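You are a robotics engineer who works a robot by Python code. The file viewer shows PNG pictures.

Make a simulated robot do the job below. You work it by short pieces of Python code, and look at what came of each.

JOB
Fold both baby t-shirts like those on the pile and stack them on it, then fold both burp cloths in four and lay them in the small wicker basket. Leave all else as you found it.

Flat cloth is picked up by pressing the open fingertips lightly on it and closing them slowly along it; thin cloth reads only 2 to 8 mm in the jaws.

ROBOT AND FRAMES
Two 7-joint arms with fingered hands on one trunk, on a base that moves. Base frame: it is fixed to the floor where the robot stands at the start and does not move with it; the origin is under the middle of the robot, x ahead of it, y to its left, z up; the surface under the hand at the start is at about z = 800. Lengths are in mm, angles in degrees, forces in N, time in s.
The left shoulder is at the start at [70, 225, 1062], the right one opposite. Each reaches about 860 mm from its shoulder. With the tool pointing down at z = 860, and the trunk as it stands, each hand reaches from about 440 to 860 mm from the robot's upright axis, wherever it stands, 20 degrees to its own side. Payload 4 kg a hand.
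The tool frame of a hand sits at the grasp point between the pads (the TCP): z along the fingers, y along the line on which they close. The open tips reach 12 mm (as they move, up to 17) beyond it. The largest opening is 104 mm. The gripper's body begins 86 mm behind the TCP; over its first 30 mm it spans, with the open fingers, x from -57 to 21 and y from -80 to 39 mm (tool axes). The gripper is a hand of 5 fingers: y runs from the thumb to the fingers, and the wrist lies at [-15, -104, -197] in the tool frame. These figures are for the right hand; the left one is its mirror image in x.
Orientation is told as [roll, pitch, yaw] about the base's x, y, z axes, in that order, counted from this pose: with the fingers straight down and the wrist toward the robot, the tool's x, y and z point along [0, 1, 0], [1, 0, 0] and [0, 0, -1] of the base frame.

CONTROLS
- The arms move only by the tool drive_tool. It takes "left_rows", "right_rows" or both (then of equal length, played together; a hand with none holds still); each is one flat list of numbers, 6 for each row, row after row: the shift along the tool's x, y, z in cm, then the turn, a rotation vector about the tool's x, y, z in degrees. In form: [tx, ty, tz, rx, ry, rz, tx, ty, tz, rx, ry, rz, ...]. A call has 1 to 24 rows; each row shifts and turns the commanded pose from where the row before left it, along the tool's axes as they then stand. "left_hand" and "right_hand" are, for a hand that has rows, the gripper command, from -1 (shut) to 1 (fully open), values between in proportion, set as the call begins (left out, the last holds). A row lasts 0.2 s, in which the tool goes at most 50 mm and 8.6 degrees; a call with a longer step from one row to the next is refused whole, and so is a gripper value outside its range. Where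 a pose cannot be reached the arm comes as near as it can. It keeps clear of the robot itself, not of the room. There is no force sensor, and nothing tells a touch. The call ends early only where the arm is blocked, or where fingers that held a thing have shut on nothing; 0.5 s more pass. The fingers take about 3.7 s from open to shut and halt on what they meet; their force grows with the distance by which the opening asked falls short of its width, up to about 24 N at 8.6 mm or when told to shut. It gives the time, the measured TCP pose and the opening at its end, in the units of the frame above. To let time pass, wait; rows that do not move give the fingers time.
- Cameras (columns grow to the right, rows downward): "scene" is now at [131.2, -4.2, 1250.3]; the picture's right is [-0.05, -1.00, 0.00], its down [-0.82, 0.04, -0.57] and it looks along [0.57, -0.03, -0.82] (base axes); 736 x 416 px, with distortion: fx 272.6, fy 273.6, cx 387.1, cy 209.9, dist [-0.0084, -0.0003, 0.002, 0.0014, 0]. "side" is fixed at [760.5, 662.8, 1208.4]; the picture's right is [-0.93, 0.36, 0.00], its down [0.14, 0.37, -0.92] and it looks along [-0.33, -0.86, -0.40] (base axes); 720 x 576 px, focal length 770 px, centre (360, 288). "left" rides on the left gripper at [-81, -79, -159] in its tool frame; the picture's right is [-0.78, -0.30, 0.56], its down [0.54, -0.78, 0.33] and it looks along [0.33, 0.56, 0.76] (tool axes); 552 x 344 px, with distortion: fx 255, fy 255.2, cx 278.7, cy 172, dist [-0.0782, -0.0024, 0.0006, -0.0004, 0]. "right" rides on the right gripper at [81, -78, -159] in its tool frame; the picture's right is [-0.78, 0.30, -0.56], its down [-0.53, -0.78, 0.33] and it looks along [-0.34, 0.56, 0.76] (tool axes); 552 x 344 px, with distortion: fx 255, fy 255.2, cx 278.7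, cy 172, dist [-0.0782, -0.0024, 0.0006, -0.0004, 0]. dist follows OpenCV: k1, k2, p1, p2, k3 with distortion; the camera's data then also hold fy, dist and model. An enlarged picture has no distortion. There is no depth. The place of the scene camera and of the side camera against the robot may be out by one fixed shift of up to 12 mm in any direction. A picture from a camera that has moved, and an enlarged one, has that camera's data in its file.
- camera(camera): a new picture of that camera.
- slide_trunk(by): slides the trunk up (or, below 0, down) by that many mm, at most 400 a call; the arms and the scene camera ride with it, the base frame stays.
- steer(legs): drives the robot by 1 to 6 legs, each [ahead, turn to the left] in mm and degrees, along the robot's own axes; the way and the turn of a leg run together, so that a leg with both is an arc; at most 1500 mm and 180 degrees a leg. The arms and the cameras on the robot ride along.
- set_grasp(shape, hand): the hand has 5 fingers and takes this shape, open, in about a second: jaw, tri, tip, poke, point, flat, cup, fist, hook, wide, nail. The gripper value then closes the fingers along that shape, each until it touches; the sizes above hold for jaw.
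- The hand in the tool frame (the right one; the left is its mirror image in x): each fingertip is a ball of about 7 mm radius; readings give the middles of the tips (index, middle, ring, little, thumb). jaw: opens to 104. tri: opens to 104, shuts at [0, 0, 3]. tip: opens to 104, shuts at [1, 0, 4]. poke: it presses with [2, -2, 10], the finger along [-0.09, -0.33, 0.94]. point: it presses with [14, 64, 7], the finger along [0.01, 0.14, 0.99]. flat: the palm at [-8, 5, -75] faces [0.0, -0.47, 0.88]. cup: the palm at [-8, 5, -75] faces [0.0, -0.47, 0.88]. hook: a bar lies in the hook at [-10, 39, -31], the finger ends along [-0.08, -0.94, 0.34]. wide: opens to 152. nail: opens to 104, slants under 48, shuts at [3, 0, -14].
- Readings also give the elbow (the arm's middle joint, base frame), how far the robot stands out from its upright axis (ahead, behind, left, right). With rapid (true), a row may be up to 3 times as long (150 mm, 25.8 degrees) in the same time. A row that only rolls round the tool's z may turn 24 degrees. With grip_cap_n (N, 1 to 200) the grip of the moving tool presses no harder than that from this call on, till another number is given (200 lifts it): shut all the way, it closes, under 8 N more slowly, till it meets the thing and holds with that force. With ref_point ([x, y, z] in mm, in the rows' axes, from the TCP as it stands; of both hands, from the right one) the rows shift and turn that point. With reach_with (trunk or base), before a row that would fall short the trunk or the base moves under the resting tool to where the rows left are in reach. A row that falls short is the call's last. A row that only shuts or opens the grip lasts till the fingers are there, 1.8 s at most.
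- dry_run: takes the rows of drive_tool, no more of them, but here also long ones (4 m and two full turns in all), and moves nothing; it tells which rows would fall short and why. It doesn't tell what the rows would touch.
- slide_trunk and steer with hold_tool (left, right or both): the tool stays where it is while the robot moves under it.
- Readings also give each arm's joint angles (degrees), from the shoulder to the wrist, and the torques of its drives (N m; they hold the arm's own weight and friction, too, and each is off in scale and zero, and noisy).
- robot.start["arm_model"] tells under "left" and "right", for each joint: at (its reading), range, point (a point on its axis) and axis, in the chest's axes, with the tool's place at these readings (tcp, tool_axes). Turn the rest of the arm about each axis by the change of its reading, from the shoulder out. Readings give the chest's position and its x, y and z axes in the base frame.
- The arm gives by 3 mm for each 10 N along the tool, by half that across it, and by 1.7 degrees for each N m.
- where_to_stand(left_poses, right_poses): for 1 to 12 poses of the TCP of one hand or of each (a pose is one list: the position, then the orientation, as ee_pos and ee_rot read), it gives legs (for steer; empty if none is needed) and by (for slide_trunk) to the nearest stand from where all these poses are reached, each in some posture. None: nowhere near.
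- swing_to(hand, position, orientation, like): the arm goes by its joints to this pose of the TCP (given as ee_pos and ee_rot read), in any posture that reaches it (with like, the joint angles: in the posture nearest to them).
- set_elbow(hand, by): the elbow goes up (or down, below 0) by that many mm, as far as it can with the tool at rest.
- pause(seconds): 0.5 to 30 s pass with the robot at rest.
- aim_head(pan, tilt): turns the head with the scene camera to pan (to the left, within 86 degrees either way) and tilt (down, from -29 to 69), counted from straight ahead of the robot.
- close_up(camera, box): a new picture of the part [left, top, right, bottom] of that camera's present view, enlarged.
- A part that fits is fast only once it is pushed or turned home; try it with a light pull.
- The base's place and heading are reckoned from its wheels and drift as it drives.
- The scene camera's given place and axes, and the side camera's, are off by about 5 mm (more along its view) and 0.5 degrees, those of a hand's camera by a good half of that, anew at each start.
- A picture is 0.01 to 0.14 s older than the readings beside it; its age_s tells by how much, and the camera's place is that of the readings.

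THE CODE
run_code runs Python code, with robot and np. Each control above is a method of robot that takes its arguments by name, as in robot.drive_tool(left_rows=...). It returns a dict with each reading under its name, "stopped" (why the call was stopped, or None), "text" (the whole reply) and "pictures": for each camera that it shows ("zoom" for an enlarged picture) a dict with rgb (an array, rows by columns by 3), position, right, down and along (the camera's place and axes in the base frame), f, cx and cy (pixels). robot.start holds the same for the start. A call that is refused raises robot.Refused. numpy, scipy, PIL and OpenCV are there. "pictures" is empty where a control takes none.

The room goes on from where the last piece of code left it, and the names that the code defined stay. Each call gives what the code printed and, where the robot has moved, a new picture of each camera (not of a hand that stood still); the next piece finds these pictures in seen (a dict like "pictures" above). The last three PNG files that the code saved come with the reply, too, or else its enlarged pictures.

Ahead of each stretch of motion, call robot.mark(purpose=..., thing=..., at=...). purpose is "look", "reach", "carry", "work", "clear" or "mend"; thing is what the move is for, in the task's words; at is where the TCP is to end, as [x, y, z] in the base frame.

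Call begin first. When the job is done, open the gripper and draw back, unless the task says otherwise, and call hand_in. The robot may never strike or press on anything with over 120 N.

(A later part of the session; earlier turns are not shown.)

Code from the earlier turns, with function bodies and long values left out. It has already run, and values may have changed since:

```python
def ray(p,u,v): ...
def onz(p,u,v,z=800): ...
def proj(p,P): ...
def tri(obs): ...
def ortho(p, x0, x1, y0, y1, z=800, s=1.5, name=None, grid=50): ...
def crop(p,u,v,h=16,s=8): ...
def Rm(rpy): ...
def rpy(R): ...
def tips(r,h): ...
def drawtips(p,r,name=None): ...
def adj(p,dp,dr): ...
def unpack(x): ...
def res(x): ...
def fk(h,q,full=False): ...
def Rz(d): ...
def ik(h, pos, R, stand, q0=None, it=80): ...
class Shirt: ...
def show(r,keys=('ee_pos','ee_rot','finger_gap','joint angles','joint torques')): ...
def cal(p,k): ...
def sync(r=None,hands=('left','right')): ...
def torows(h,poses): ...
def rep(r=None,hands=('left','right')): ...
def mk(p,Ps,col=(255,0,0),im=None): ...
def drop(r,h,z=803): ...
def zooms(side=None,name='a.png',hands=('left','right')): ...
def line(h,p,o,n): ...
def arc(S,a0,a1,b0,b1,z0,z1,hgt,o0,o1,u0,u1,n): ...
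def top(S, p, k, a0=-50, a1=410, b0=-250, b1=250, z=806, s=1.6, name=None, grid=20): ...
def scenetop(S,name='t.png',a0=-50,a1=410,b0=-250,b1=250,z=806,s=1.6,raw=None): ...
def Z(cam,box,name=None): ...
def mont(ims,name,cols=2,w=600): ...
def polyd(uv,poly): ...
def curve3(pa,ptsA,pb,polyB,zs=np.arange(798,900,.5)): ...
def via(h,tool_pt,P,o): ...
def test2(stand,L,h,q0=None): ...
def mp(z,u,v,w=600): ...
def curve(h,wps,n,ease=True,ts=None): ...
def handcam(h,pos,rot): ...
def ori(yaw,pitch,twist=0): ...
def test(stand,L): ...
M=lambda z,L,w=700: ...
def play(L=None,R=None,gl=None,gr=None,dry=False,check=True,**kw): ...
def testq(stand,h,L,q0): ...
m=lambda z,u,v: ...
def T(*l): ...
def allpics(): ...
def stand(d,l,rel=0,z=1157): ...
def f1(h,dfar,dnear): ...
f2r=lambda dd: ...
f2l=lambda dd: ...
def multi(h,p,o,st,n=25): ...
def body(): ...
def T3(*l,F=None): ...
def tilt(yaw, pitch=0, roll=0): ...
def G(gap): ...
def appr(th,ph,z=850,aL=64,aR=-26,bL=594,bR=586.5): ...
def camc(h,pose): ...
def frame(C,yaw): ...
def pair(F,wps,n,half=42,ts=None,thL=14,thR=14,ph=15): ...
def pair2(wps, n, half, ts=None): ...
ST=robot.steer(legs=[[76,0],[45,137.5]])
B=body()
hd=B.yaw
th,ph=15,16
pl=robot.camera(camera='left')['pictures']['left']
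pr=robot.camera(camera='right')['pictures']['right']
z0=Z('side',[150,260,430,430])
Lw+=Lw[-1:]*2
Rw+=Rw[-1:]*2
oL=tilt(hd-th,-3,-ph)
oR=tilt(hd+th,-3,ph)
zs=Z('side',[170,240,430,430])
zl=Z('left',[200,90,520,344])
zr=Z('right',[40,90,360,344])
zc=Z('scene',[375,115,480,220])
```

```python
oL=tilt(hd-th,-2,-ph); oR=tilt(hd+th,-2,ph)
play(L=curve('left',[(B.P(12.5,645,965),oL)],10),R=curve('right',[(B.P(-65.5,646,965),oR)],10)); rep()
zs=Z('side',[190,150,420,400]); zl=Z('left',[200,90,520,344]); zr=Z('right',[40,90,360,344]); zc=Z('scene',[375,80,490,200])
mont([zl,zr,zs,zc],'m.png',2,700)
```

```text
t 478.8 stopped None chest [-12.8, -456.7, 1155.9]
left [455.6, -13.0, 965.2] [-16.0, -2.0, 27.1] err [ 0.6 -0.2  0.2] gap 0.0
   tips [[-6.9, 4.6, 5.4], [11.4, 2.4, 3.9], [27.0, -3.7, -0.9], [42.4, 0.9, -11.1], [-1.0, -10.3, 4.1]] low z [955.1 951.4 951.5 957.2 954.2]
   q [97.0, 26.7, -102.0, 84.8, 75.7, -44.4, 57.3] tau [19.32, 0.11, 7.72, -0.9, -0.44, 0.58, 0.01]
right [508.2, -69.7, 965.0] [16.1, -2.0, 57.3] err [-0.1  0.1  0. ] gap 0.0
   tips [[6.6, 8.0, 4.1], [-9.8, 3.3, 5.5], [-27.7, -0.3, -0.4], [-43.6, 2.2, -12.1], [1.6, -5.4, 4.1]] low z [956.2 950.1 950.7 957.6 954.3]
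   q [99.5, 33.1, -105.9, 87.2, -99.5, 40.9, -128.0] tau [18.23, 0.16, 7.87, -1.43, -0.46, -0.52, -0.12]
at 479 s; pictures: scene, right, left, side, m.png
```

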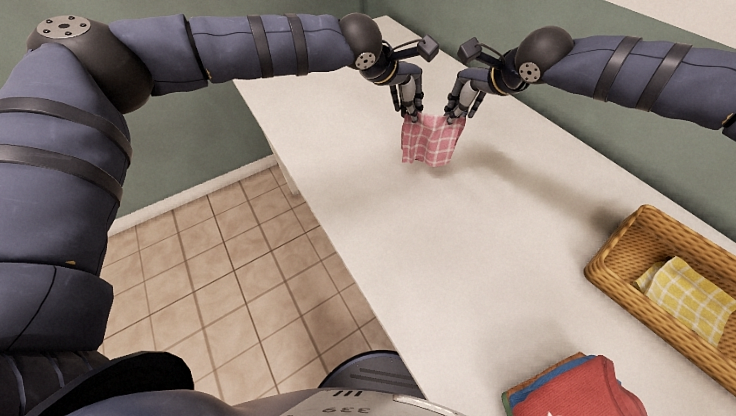

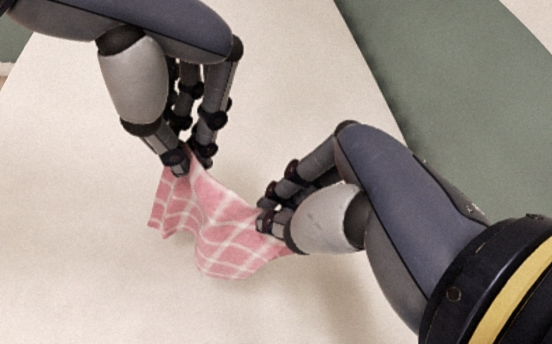

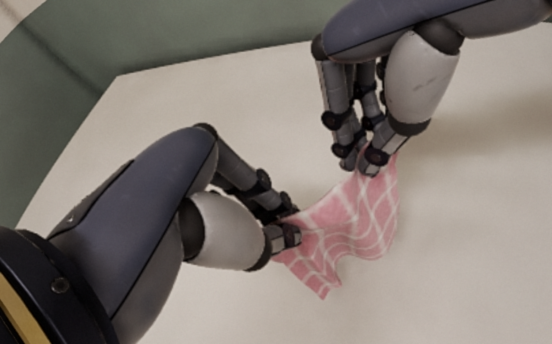

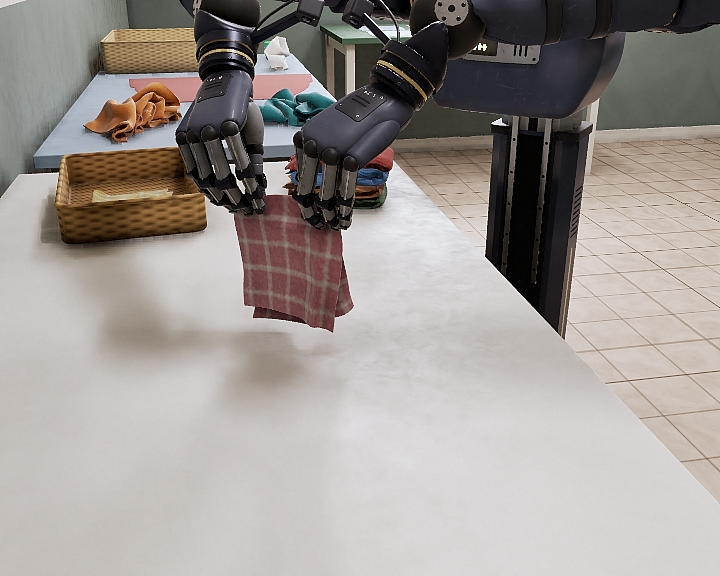

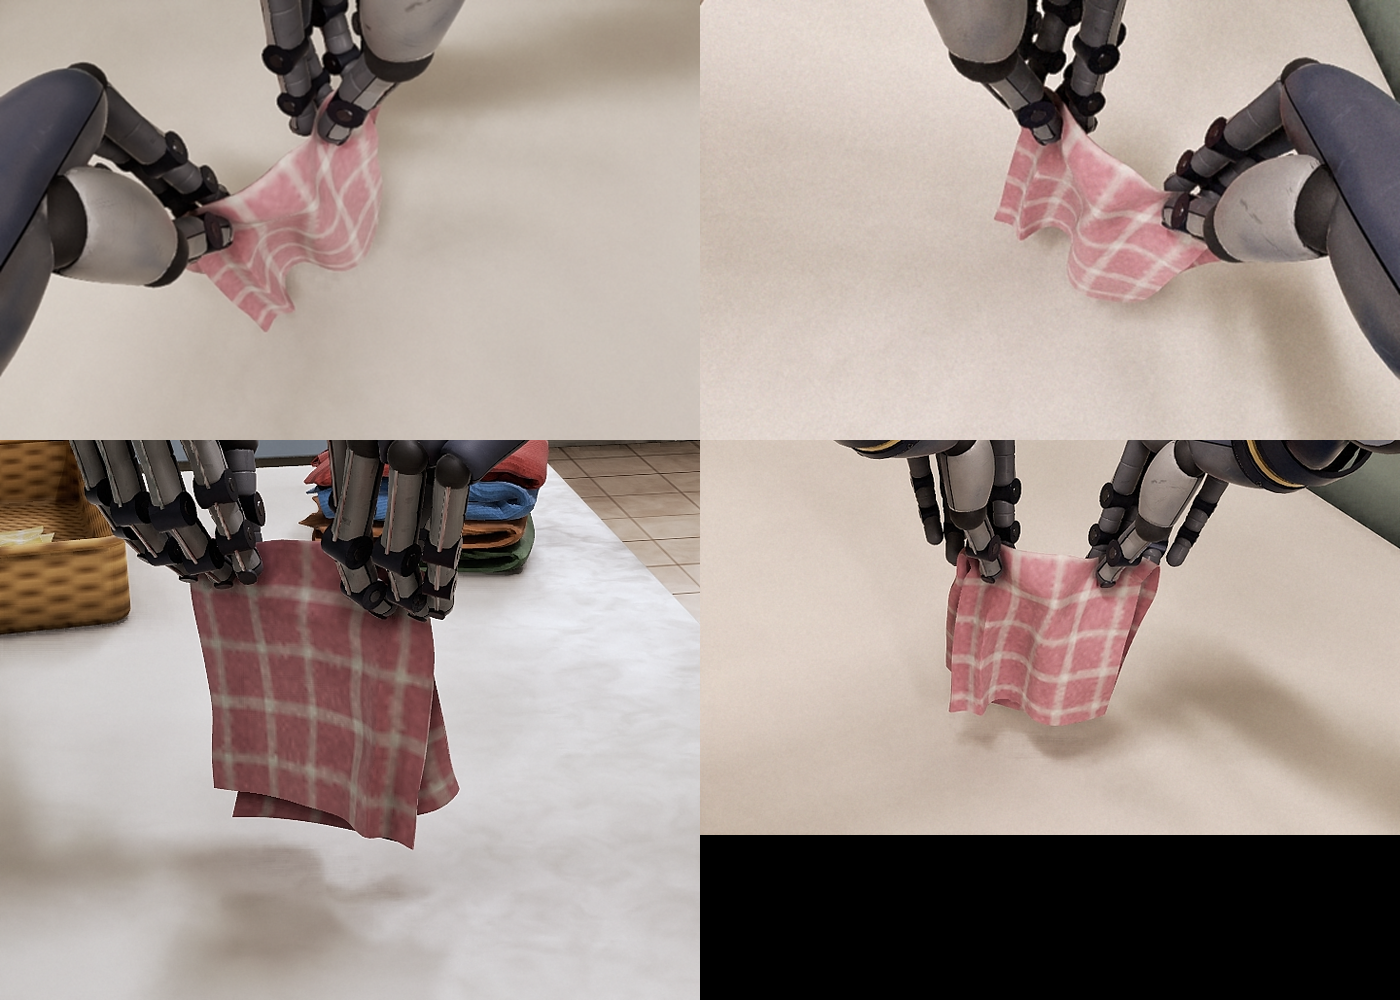

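```python
robot.mark(purpose='carry',thing='pink burp cloth',at=[712,-628,842])
Lw,Rw=pair(B,[(-45,545,1025,0)],9,half=40.5,thL=15,thR=15,ph=16)
play(L=Lw,R=Rw)
ST=robot.steer(legs=[[0,-41]]); sync(); rep()
B=body(); hd=B.yaw
zb=Z('scene',[390,110,620,260],'b.png'); zs=Z('side',[40,40,340,260],'a.png')
pl=robot.camera(camera='left')['pictures']['left']; pr=robot.camera(camera='right')['pictures']['right']
mont([top(B,zb,'scene',-400,20,480,800,860,1.6),top(B,pl,'left',-400,20,480,800,860,1.6)],'t.png',2,672)
```

```text
t 484.3 stopped None chest [-12.6, -457.4, 1154.3]
left [531.6, -464.6, 1025.5] [-16.1, -0.3, -15.2] err [0. 0. 0.] gap 0.0
   tips [[-6.9, 4.6, 5.4], [11.4, 2.4, 3.9], [27.0, -3.7, -0.9], [42.4, 0.9, -11.1], [-1.0, -10.3, 4.1]] low z [1015.2 1011.6 1011.9 1017.4 1014.8]
   q [106.2, 31.4, -99.8, 106.2, 73.9, -55.1, 74.0] tau [16.44, 0.25, 7.05, -2.32, -0.8, -0.34, -0.18]
right [531.3, -543.7, 1025.2] [16.2, -0.2, 14.7] err [0. 0. 0.] gap 0.0
   tips [[6.9, 7.7, 6.8], [-9.6, 2.3, 6.2], [-27.7, -0.3, -0.4], [-43.6, 2.2, -12.1], [3.0, -5.1, 4.0]] low z [1013.6 1009.6 1010.9 1017.7 1015.2]
   q [110.1, 44.9, -105.0, 110.6, -100.0, 50.4, -117.2] tau [14.78, -0.09, 6.87, -2.45, -0.85, 0.2, -0.23]
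at 485 s; pictures: scene, right, left, side, b.png, a.png, t.png
```

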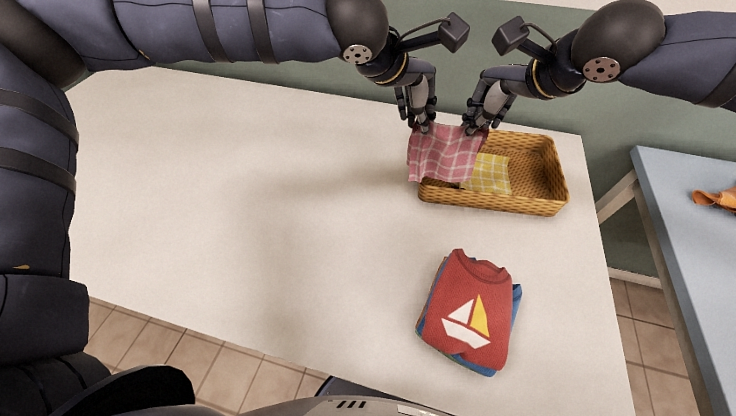

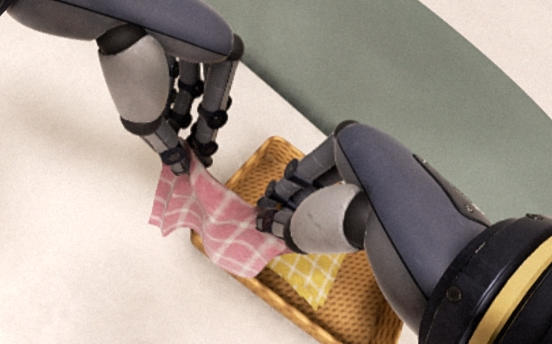

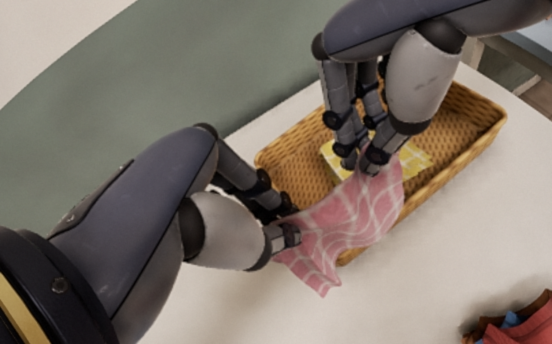

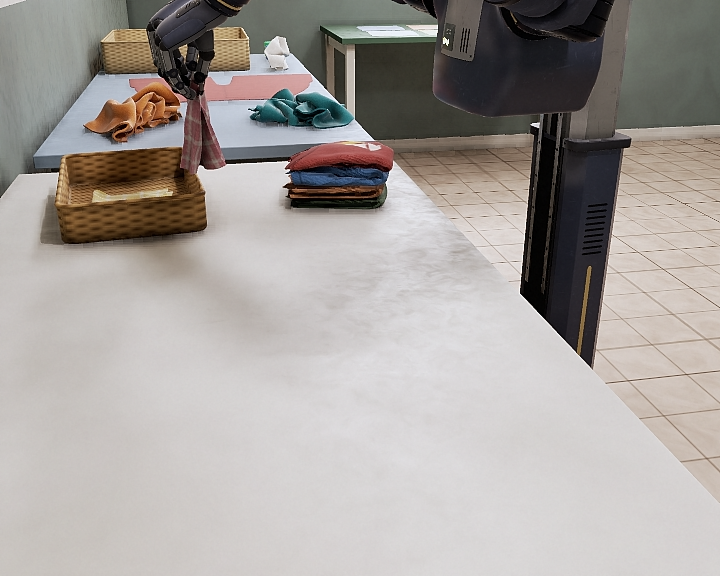

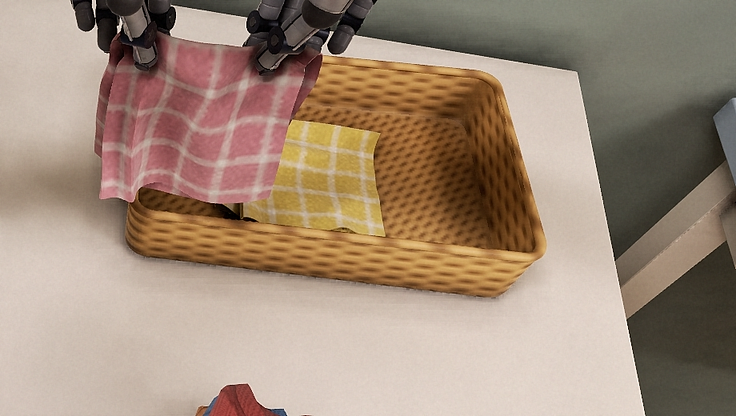

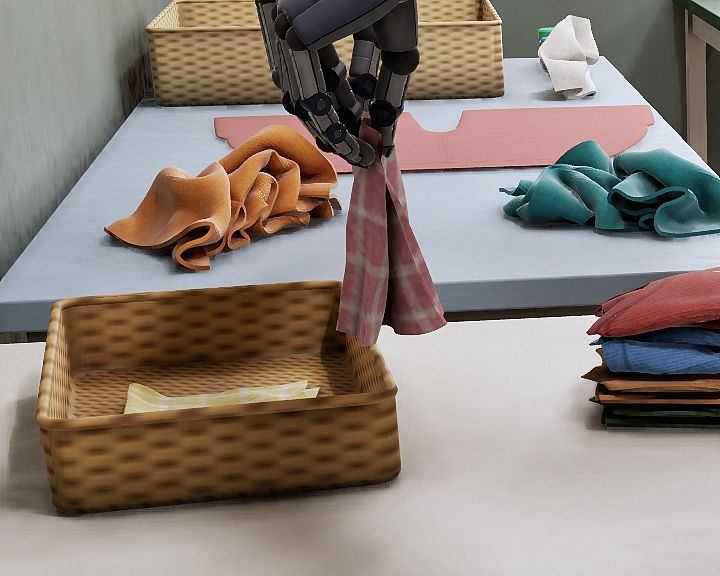

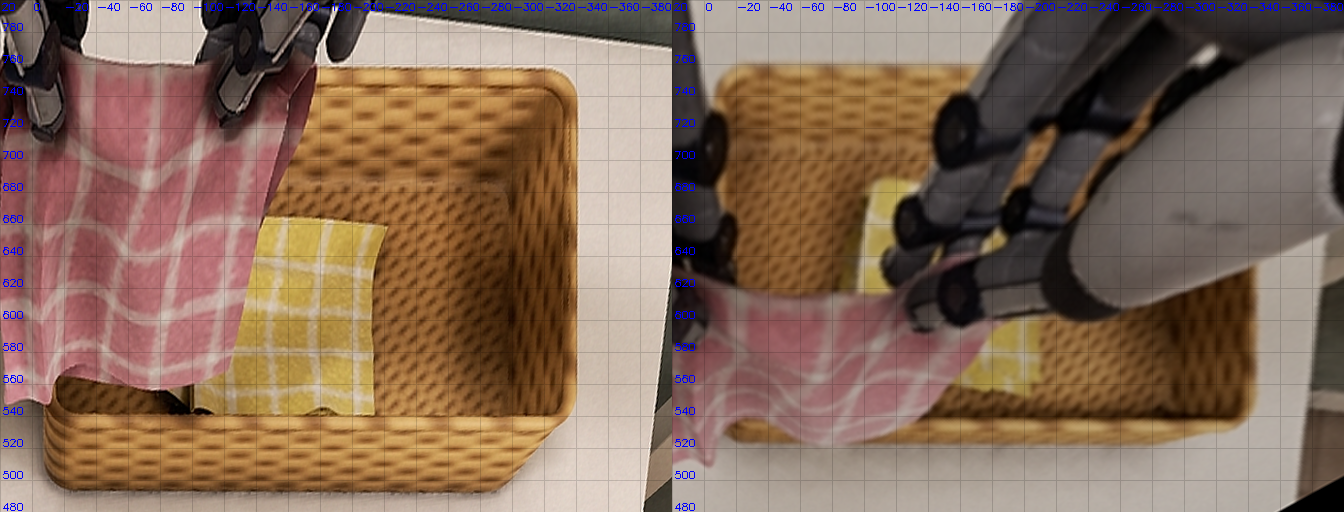

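```python
K=frame(B.P(-174,644,0),hd-0.5); KL=frame(K.P(8,0,0),K.yaw-2.5)
w1=[(30,-135,1000,5),(0,-148,966,11),(0,-95,934,14),(0,-35,903,12)]; w2=[(0,8,873,9),(0,34,853,6),(0,46,843,4)]
Lw,Rw=pair(KL,w1+w2,24,half=40.5,thL=15,thR=15,ph=16); print(play(L=Lw,R=Rw,dry=True)[:200])
Lw,Rw=pair(KL,w1,16,half=40.5,thL=15,thR=15,ph=16,ts=[0,.35,.55,.78,1])
robot.mark(purpose='carry',thing='pink burp cloth',at=list(KL.P(40,46,843)))
play(L=Lw,R=Rw); rep()
zs=Z('side',[40,100,280,260]); zl=Z('left',[200,90,552,344]); zr=Z('right',[30,90,380,344]); zc=Z('scene',[400,100,600,240])
mont([zl,zr,zs,zc],'m.png',2,700)
```

```text
every row is in reach
left fingertips at the last pose, as now bent (base frame): [[680.0, -597.0, 840.0], [685.0, -580.0, 836.0], [683.0, -562.0, 837.0], [694.0, -547.0, 843.0], [669.0, -587.0, 840.0
t 489.0 stopped None chest [-12.5, -457.1, 1154.8]
left [597.5, -584.3, 903.7] [-16.0, 12.2, -18.3] err [-0.7 -1.   0.7] gap 0.0
   tips [[-6.9, 4.6, 5.4], [10.7, 4.2, 5.1], [27.0, -3.7, -0.9], [42.4, 0.9, -11.1], [-1.0, -10.3, 4.1]] low z [892.5 888.1 891.1 895.5 895.3]
   q [89.7, 1.9, -99.0, 62.0, 85.5, -54.3, 52.0] tau [19.75, 2.18, 5.87, -1.36, -0.71, -0.07, -0.16]
right [593.3, -662.6, 903.4] [15.9, 12.1, 11.9] err [-0.4  1.5  0.4] gap 0.0
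   tips [[6.9, 7.7, 6.8], [-9.6, 2.3, 6.2], [-27.7, -0.3, -0.4], [-43.6, 2.2, -12.1], [3.0, -5.2, 2.7]] low z [890.2 887.5 889.4 895.6 895.8]
   q [96.0, 46.9, -107.5, 86.0, -84.0, 48.6, -147.9] tau [16.3, 0.83, 7.24, -2.18, -0.74, -0.08, -0.25]
at 490 s; pictures: scene, right, left, side, m.png
```

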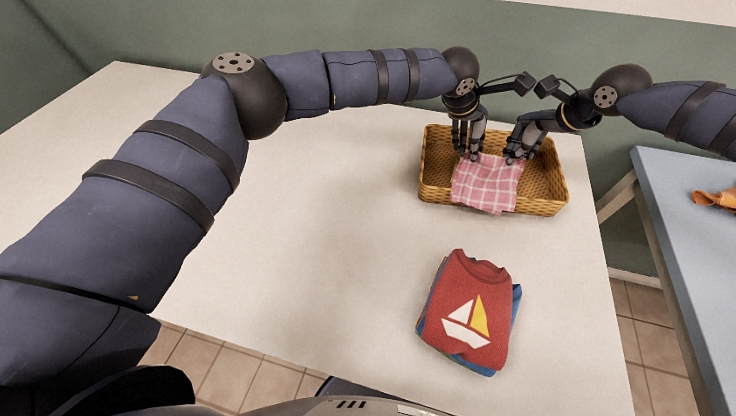

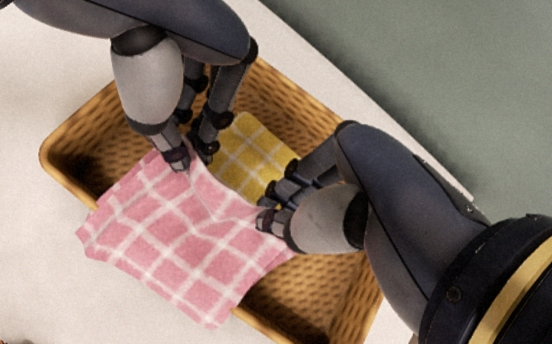

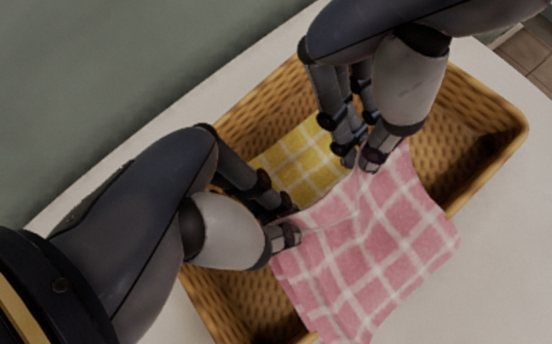

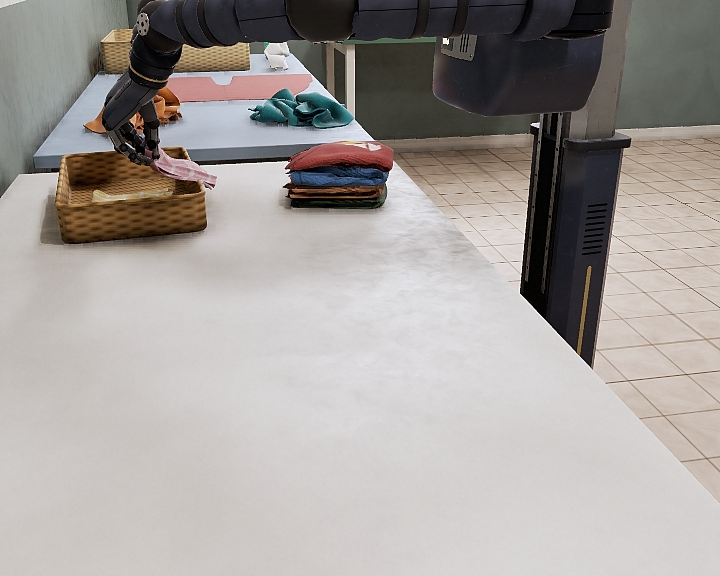

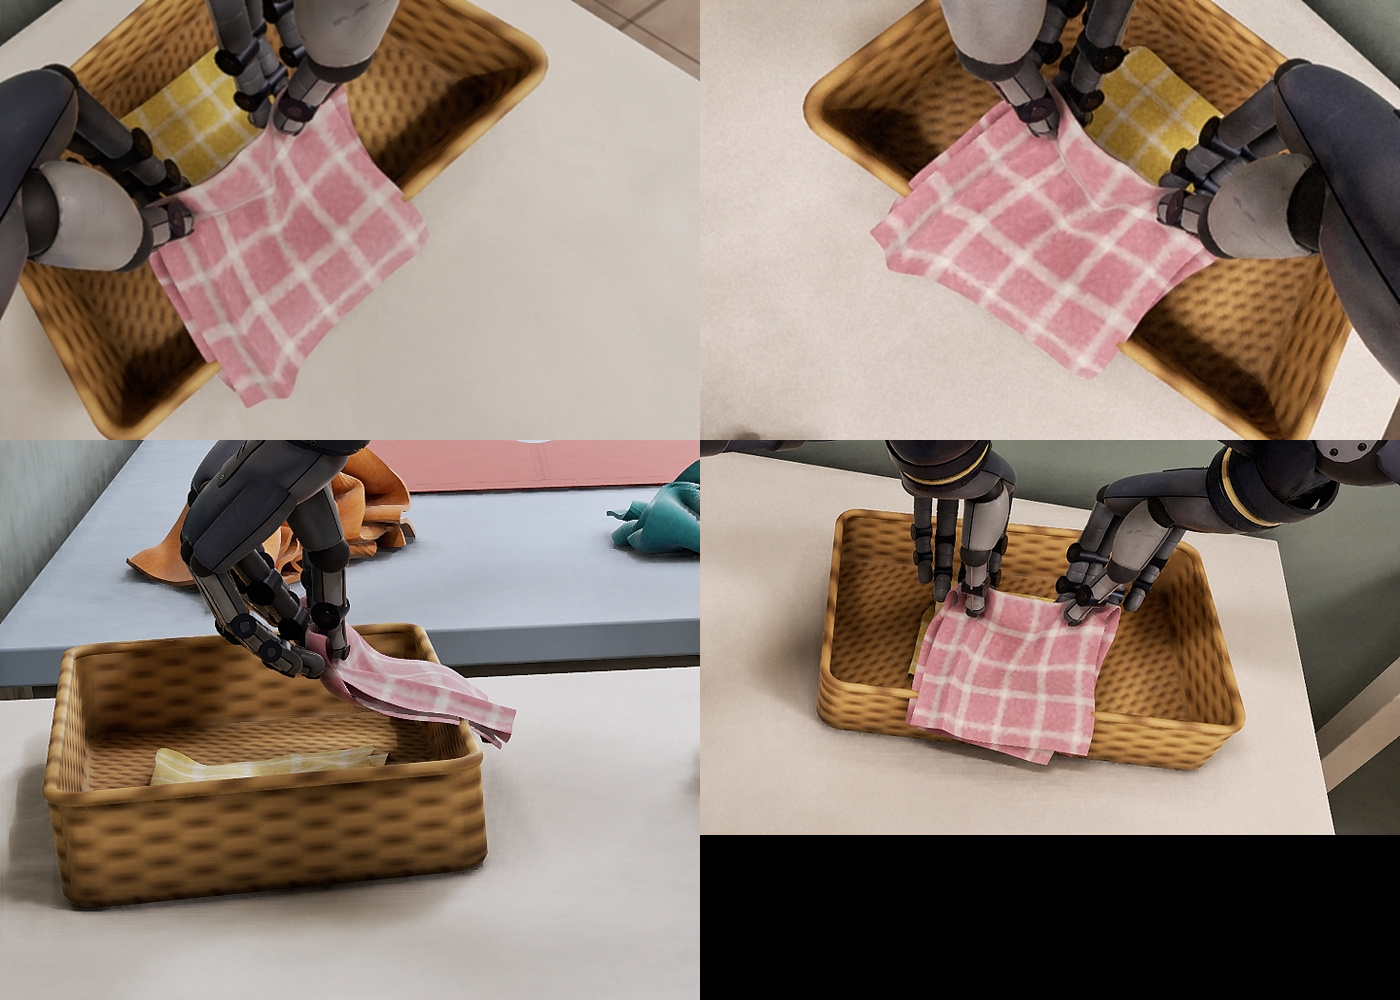

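```python
Lw,Rw=pair(KL,[(0,12,876,9),(0,38,856,6),(0,47,842,4)],9,half=40.5,thL=15,thR=15,ph=16,ts=[0,.52,.83,1])
play(L=Lw,R=Rw); rep()
zs=Z('side',[40,100,280,260]); zl=Z('left',[200,90,552,344]); zr=Z('right',[30,90,380,344]); zc=Z('scene',[400,100,600,240])
mont([zl,zr,zs,zc],'m.png',2,700)
```

```text
t 492.0 stopped None chest [-12.5, -457.1, 1154.3]
left [679.8, -588.8, 843.1] [-16.0, 4.1, -18.5] err [-0.3 -1.   1.1] gap 0.0
   tips [[-6.9, 4.6, 5.4], [11.1, 3.1, 4.8], [27.0, -3.7, -0.9], [42.4, 0.9, -11.1], [-1.0, -10.3, 4.1]] low z [832.5 828.2 829.8 835.  833.2]
   q [79.4, -9.2, -94.7, 31.5, 86.0, -43.5, 29.7] tau [20.88, 0.31, 3.58, -0.49, -0.66, 0.41, -0.1]
right [675.3, -667.2, 842.3] [15.9, 4.2, 11.8] err [-0.3  1.5  0.3] gap 0.0
   tips [[6.9, 7.7, 6.8], [-9.6, 2.3, 6.2], [-27.7, -0.3, -0.4], [-43.6, 2.2, -12.1], [3.0, -5.2, 2.7]] low z [830.1 826.6 828.1 834.8 833.9]
   q [85.1, 37.5, -104.2, 64.9, -79.6, 37.2, -162.9] tau [18.8, 2.45, 6.04, -1.52, -0.63, -0.51, -0.15]
at 492 s; pictures: scene, right, left, side, m.png
```

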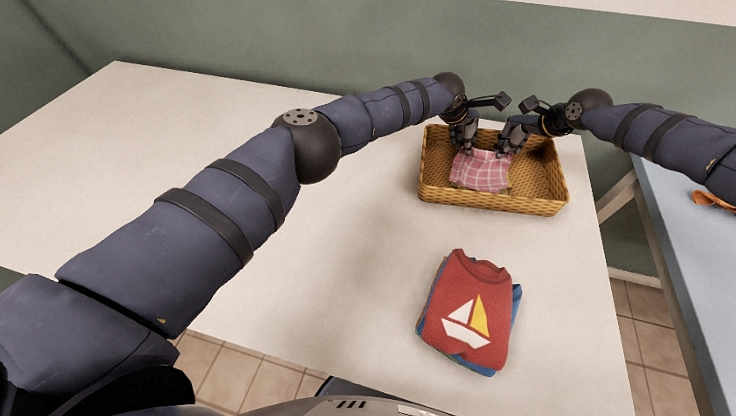

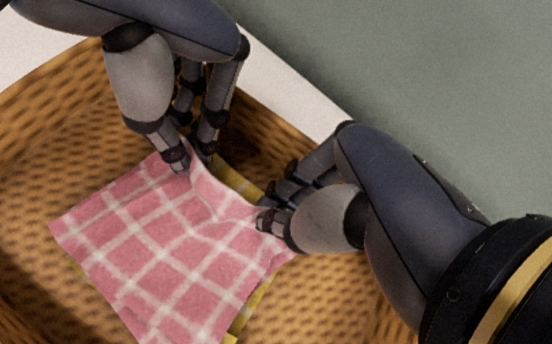

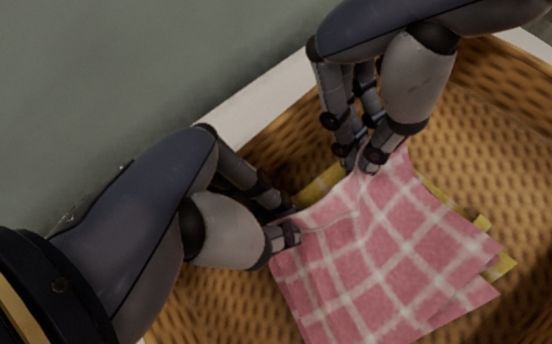

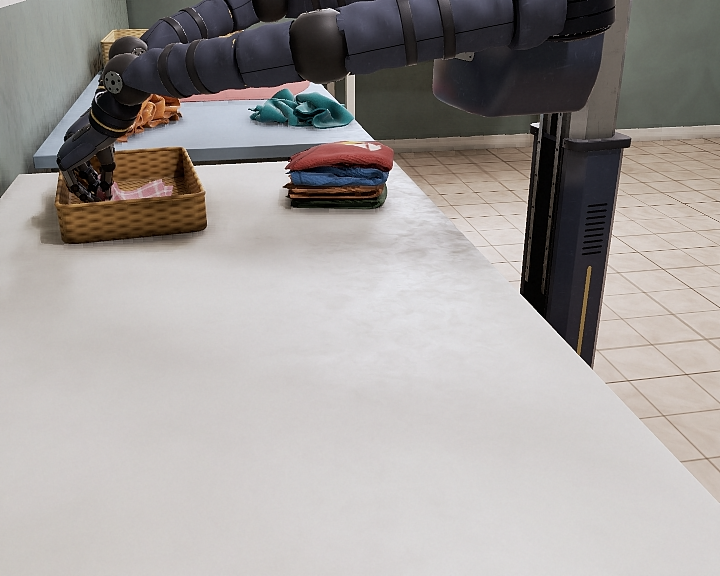

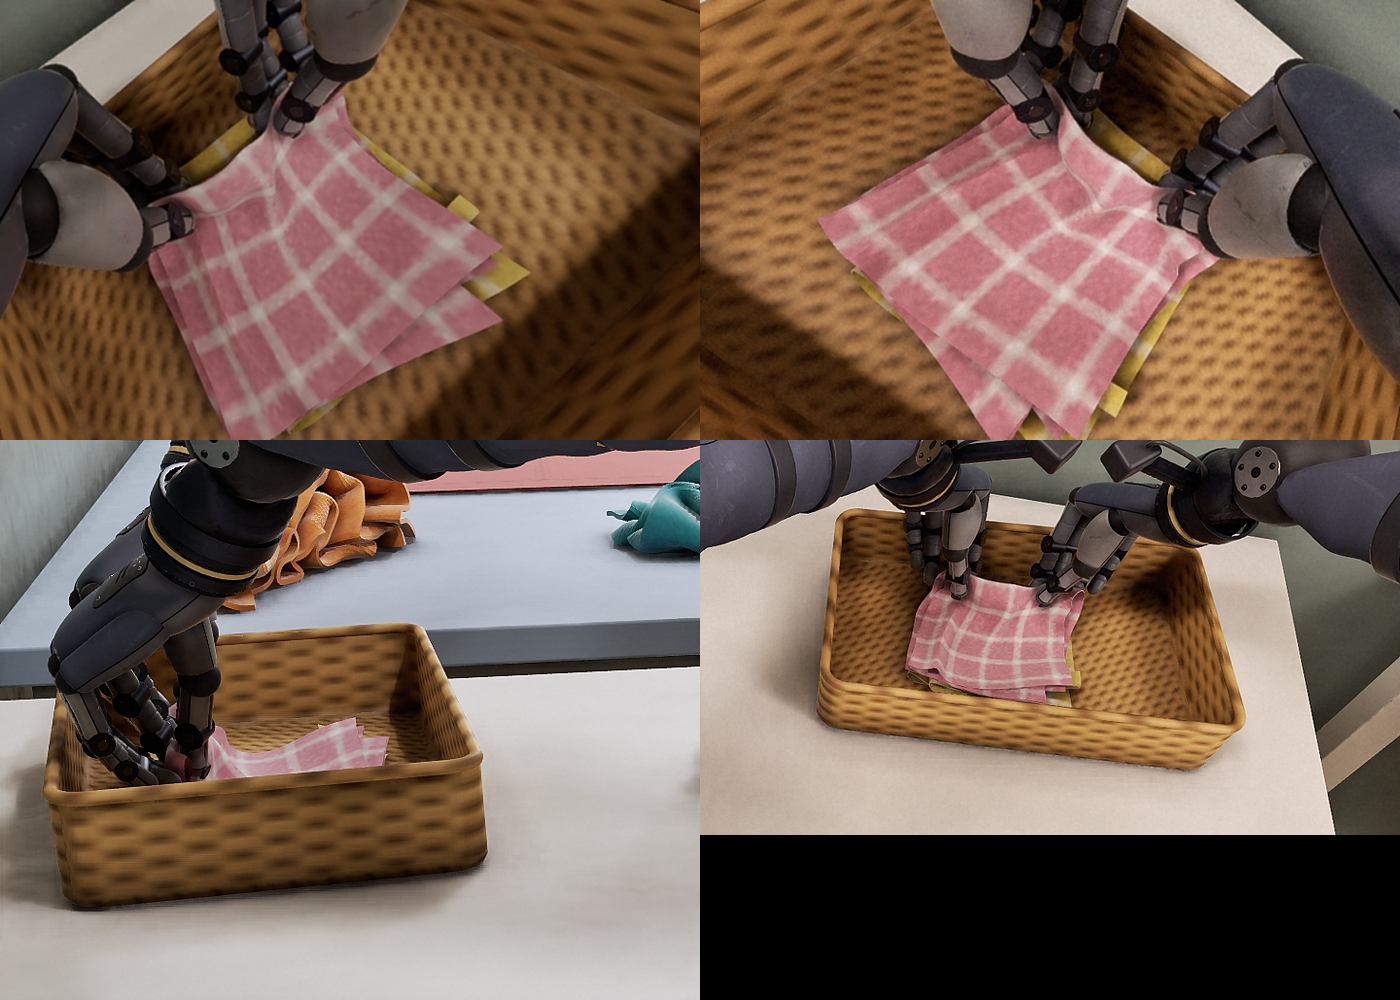

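```python
a=Z('left',[410,170,530,310]); b=Z('right',[150,260,290,344]); c=Z('scene',[445,160,525,205]); d=Z('side',[120,170,190,210])
mont([a,b,c,d],'m.png',2,720)
```

```text
at 492 s; pictures: m.png
```

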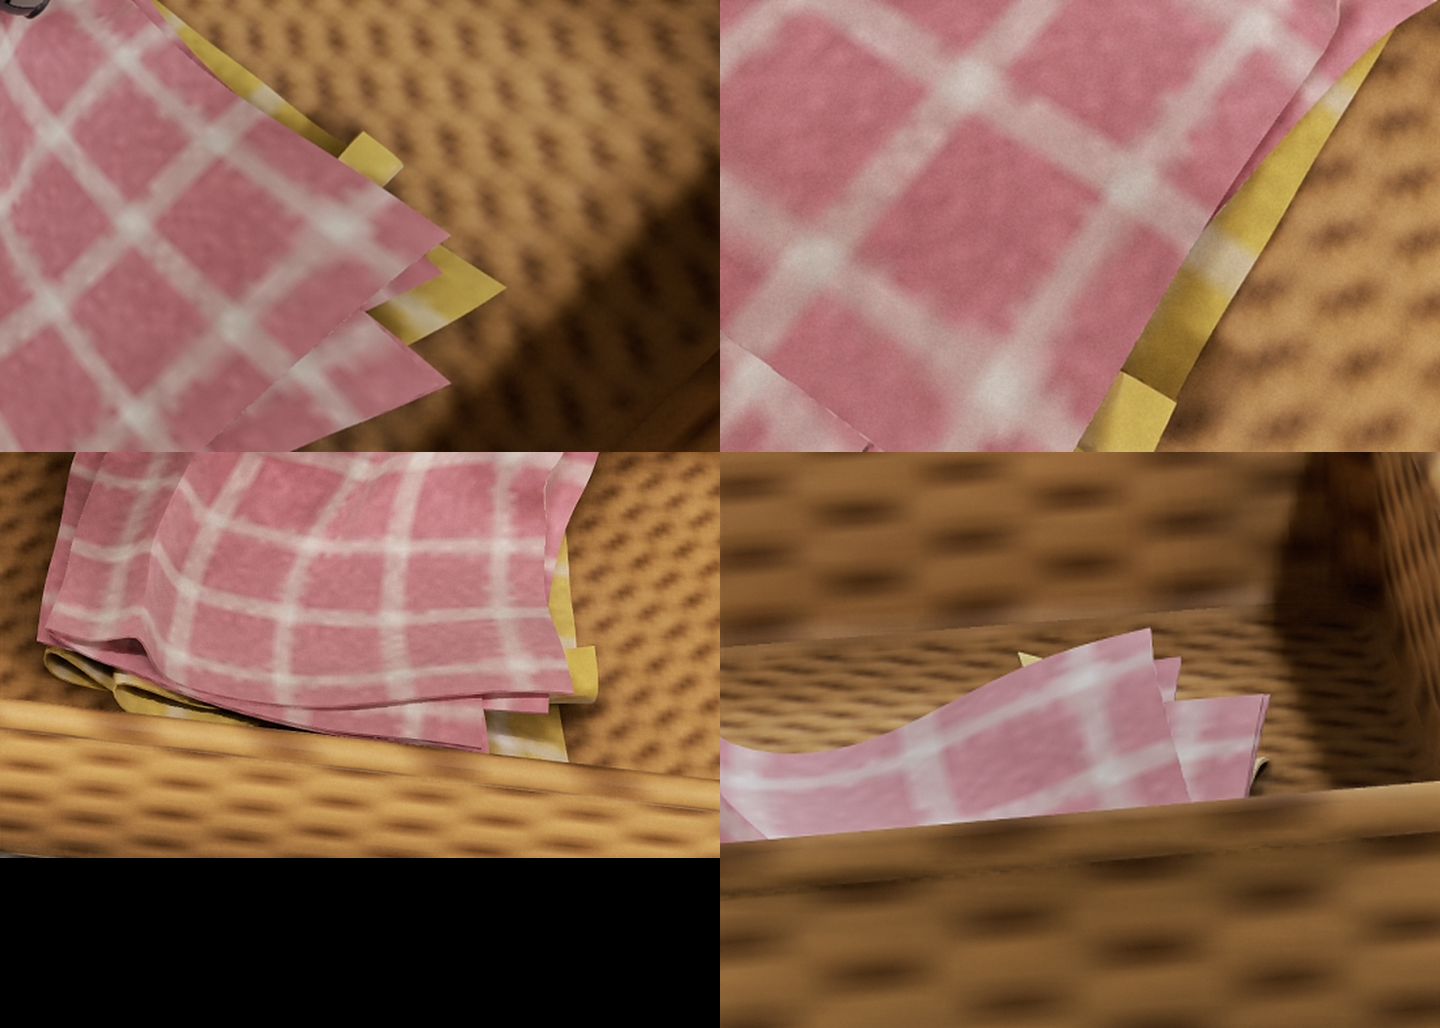

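```python
robot.mark(purpose='mend',thing='pink burp cloth',at=list(KL.P(75,-120,1005)))
Lw,Rw=pair(KL,[(0,15,893,8),(5,-45,948,10),(20,-90,992,9),(34,-130,1008,9)],15,half=40.5,thL=15,thR=15,ph=16)
play(L=Lw,R=Rw); rep()
zs=Z('side',[40,60,280,260]); zl=Z('left',[200,90,552,344]); zr=Z('right',[130,120,420,344]); zc=Z('scene',[400,100,600,240])
mont([zl,zr,zs,zc],'m.png',2,700)
```

```text
t 495.4 stopped None chest [-12.9, -456.9, 1154.8]
left [504.5, -545.0, 1008.6] [-16.1, 8.8, -18.2] err [-0.7 -1.   0.6] gap 0.0
   tips [[-6.9, 4.6, 5.4], [11.2, 3.3, 5.4], [27.0, -3.7, -0.9], [42.4, 0.9, -11.1], [-1.0, -10.3, 4.1]] low z [ 997.7  992.9  995.6 1000.4  999.6]
   q [100.3, 17.2, -93.3, 96.0, 79.7, -63.5, 72.0] tau [17.81, 1.88, 6.59, -1.37, -0.72, -0.46, -0.16]
right [500.6, -623.6, 1008.4] [16.1, 8.8, 11.7] err [-0.1  1.3  0.4] gap 0.0
   tips [[6.9, 7.7, 6.8], [-9.6, 2.3, 6.2], [-27.7, -0.3, -0.4], [-43.6, 2.2, -12.1], [3.0, -5.2, 2.7]] low z [ 995.7  992.5  994.2 1000.6 1000.5]
   q [112.0, 55.7, -107.7, 112.3, -89.4, 56.1, -127.5] tau [12.76, -1.58, 7.08, -1.9, -0.91, 0.23, -0.23]
at 496 s; pictures: scene, right, left, side, m.png
```

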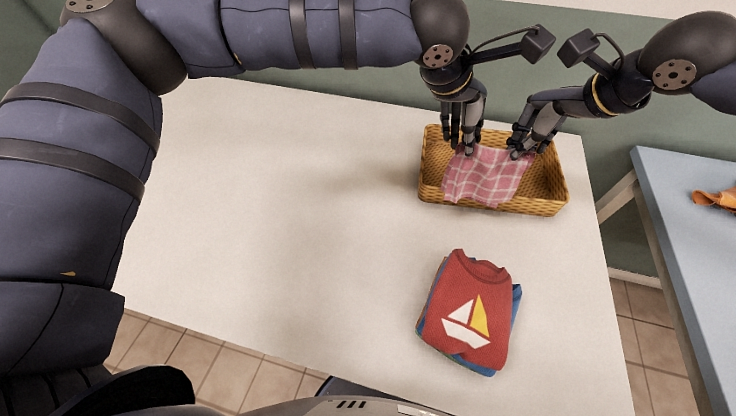

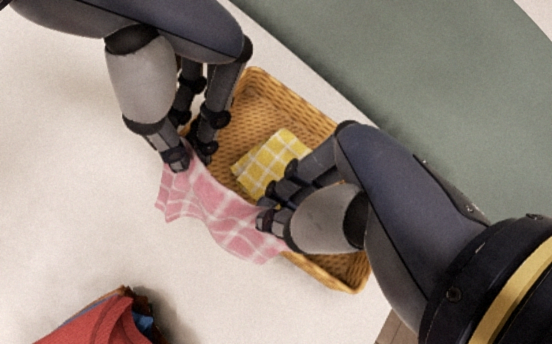

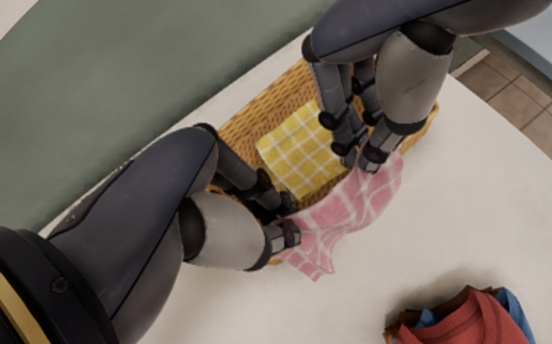

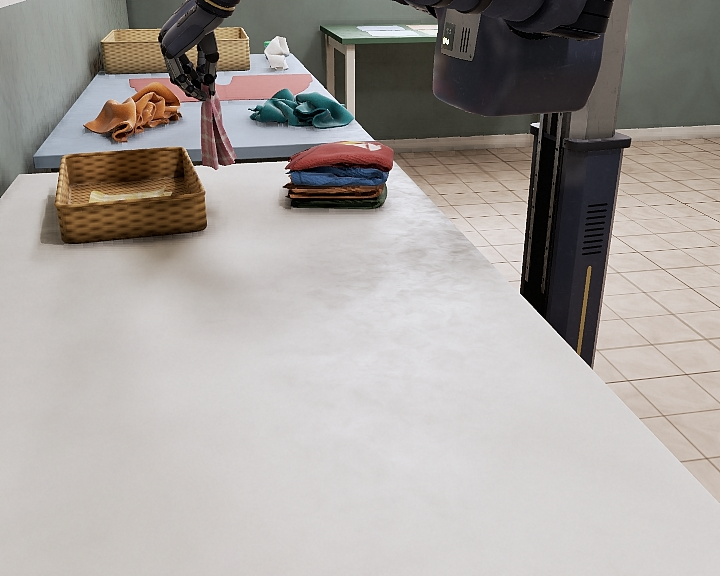

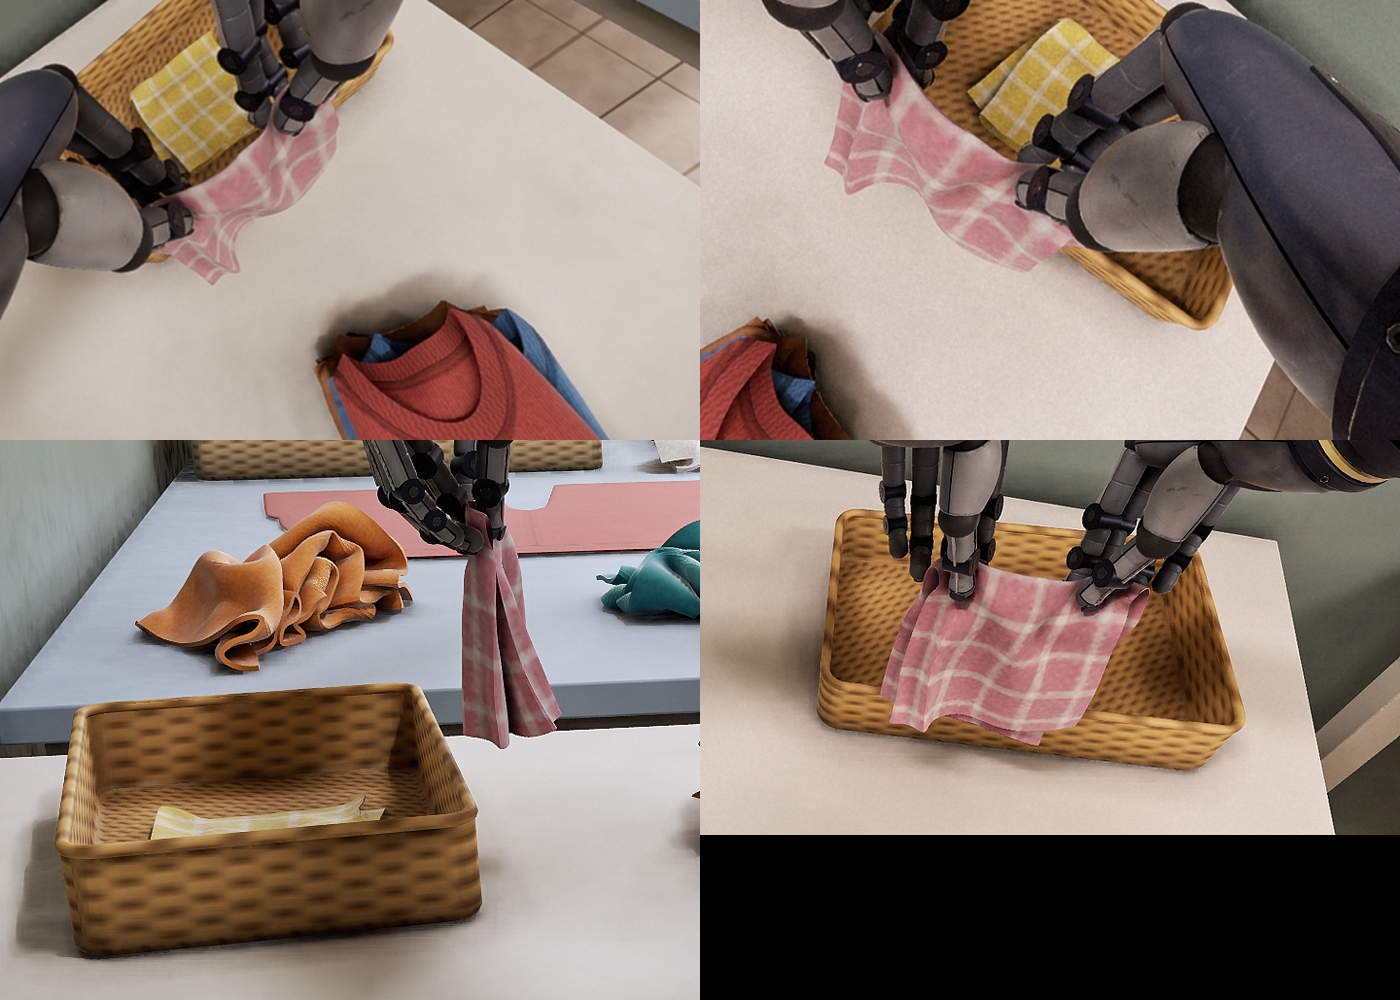

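```python
rep()
print(KL.P(0,0,0), K.P(0,0,0))
ims=[]
for c in ['scene','side','left','right']:
    r=robot.camera(camera=c)
    p=r['pictures'][c]
    from PIL import Image
    ims.append(p['rgb'])
mont(ims,'all.png',2,720)
```

```text
t 495.4 stopped None chest [-12.9, -456.9, 1154.8]
left [504.5, -545.0, 1008.6] [-16.1, 8.8, -18.2] err [-0.7 -1.   0.6] gap 0.0
   tips [[-6.9, 4.6, 5.4], [11.2, 3.3, 5.4], [27.0, -3.7, -0.9], [42.4, 0.9, -11.1], [-1.0, -10.3, 4.1]] low z [ 997.7  992.9  995.6 1000.4  999.6]
   q [100.3, 17.2, -93.3, 96.0, 79.7, -63.5, 72.0] tau [17.81, 1.88, 6.59, -1.37, -0.72, -0.46, -0.16]
right [500.6, -623.6, 1008.4] [16.1, 8.8, 11.7] err [-0.1  1.3  0.4] gap 0.0
   tips [[6.9, 7.7, 6.8], [-9.6, 2.3, 6.2], [-27.7, -0.3, -0.4], [-43.6, 2.2, -12.1], [3.0, -5.2, 2.7]] low z [ 995.7  992.5  994.2 1000.6 1000.5]
   q [112.0, 55.7, -107.7, 112.3, -89.4, 56.1, -127.5] tau [12.76, -1.58, 7.08, -1.9, -0.91, 0.23, -0.23]
[ 630.88643919 -625.64751649    0.        ] [ 630.78870319 -633.64691944    0.        ]
at 496 s; pictures: all.png
```

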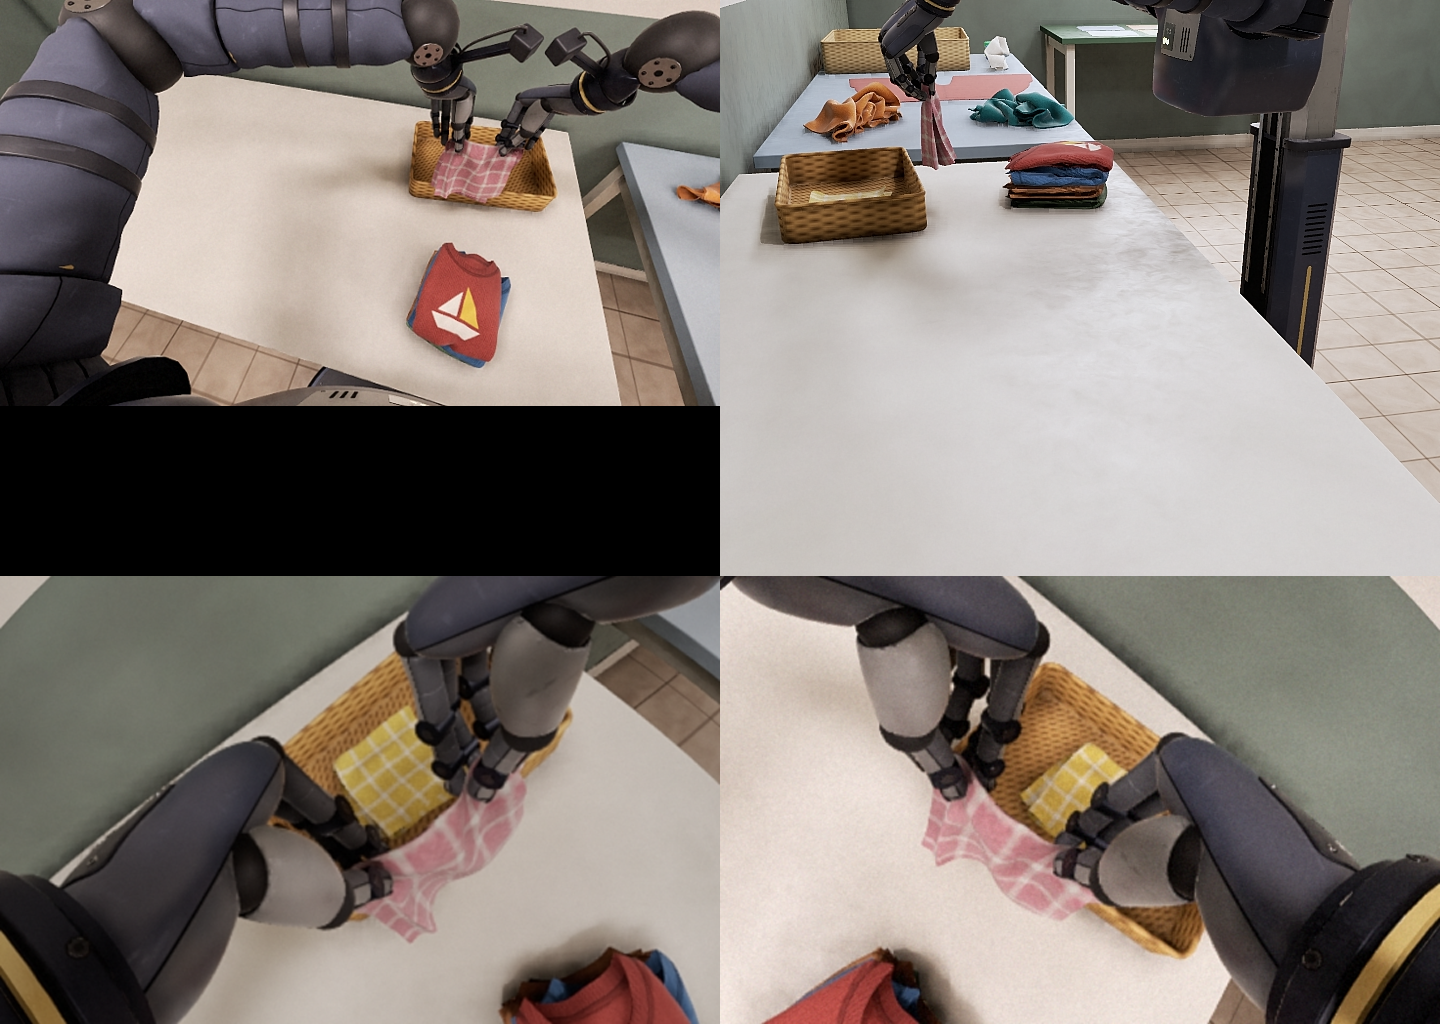

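```python
a=Z('side',[40,80,280,260]); b=Z('left',[200,60,480,300]); c=Z('right',[120,80,420,320]); d=Z('scene',[400,100,600,240])
mont([a,b,c,d],'z.png',2,760)
Lw,Rw=pair(KL,[(35,-148,968,11),(35,-95,934,14),(35,-35,903,12),(35,12,874,9),(35,30,855,6),(35,37,842,4)],18,half=40.5,thL=15,thR=15,ph=16)
print(play(L=Lw,R=Rw,dry=True))
```

```text
every row is in reach
left fingertips at the last pose, as now bent (base frame): [[673.0, -562.0, 839.0], [678.0, -546.0, 834.0], [676.0, -527.0, 836.0], [687.0, -512.0, 842.0], [662.0, -552.0, 840.0]]
right fingertips at the last pose, as now bent (base frame): [[674.0, -623.0, 838.0], [671.0, -640.0, 834.0], [672.0, -659.0, 835.0], [679.0, -676.0, 842.0], [662.0, -630.0, 840.0]]
at 496 s; pictures: scene, side, z.png
```

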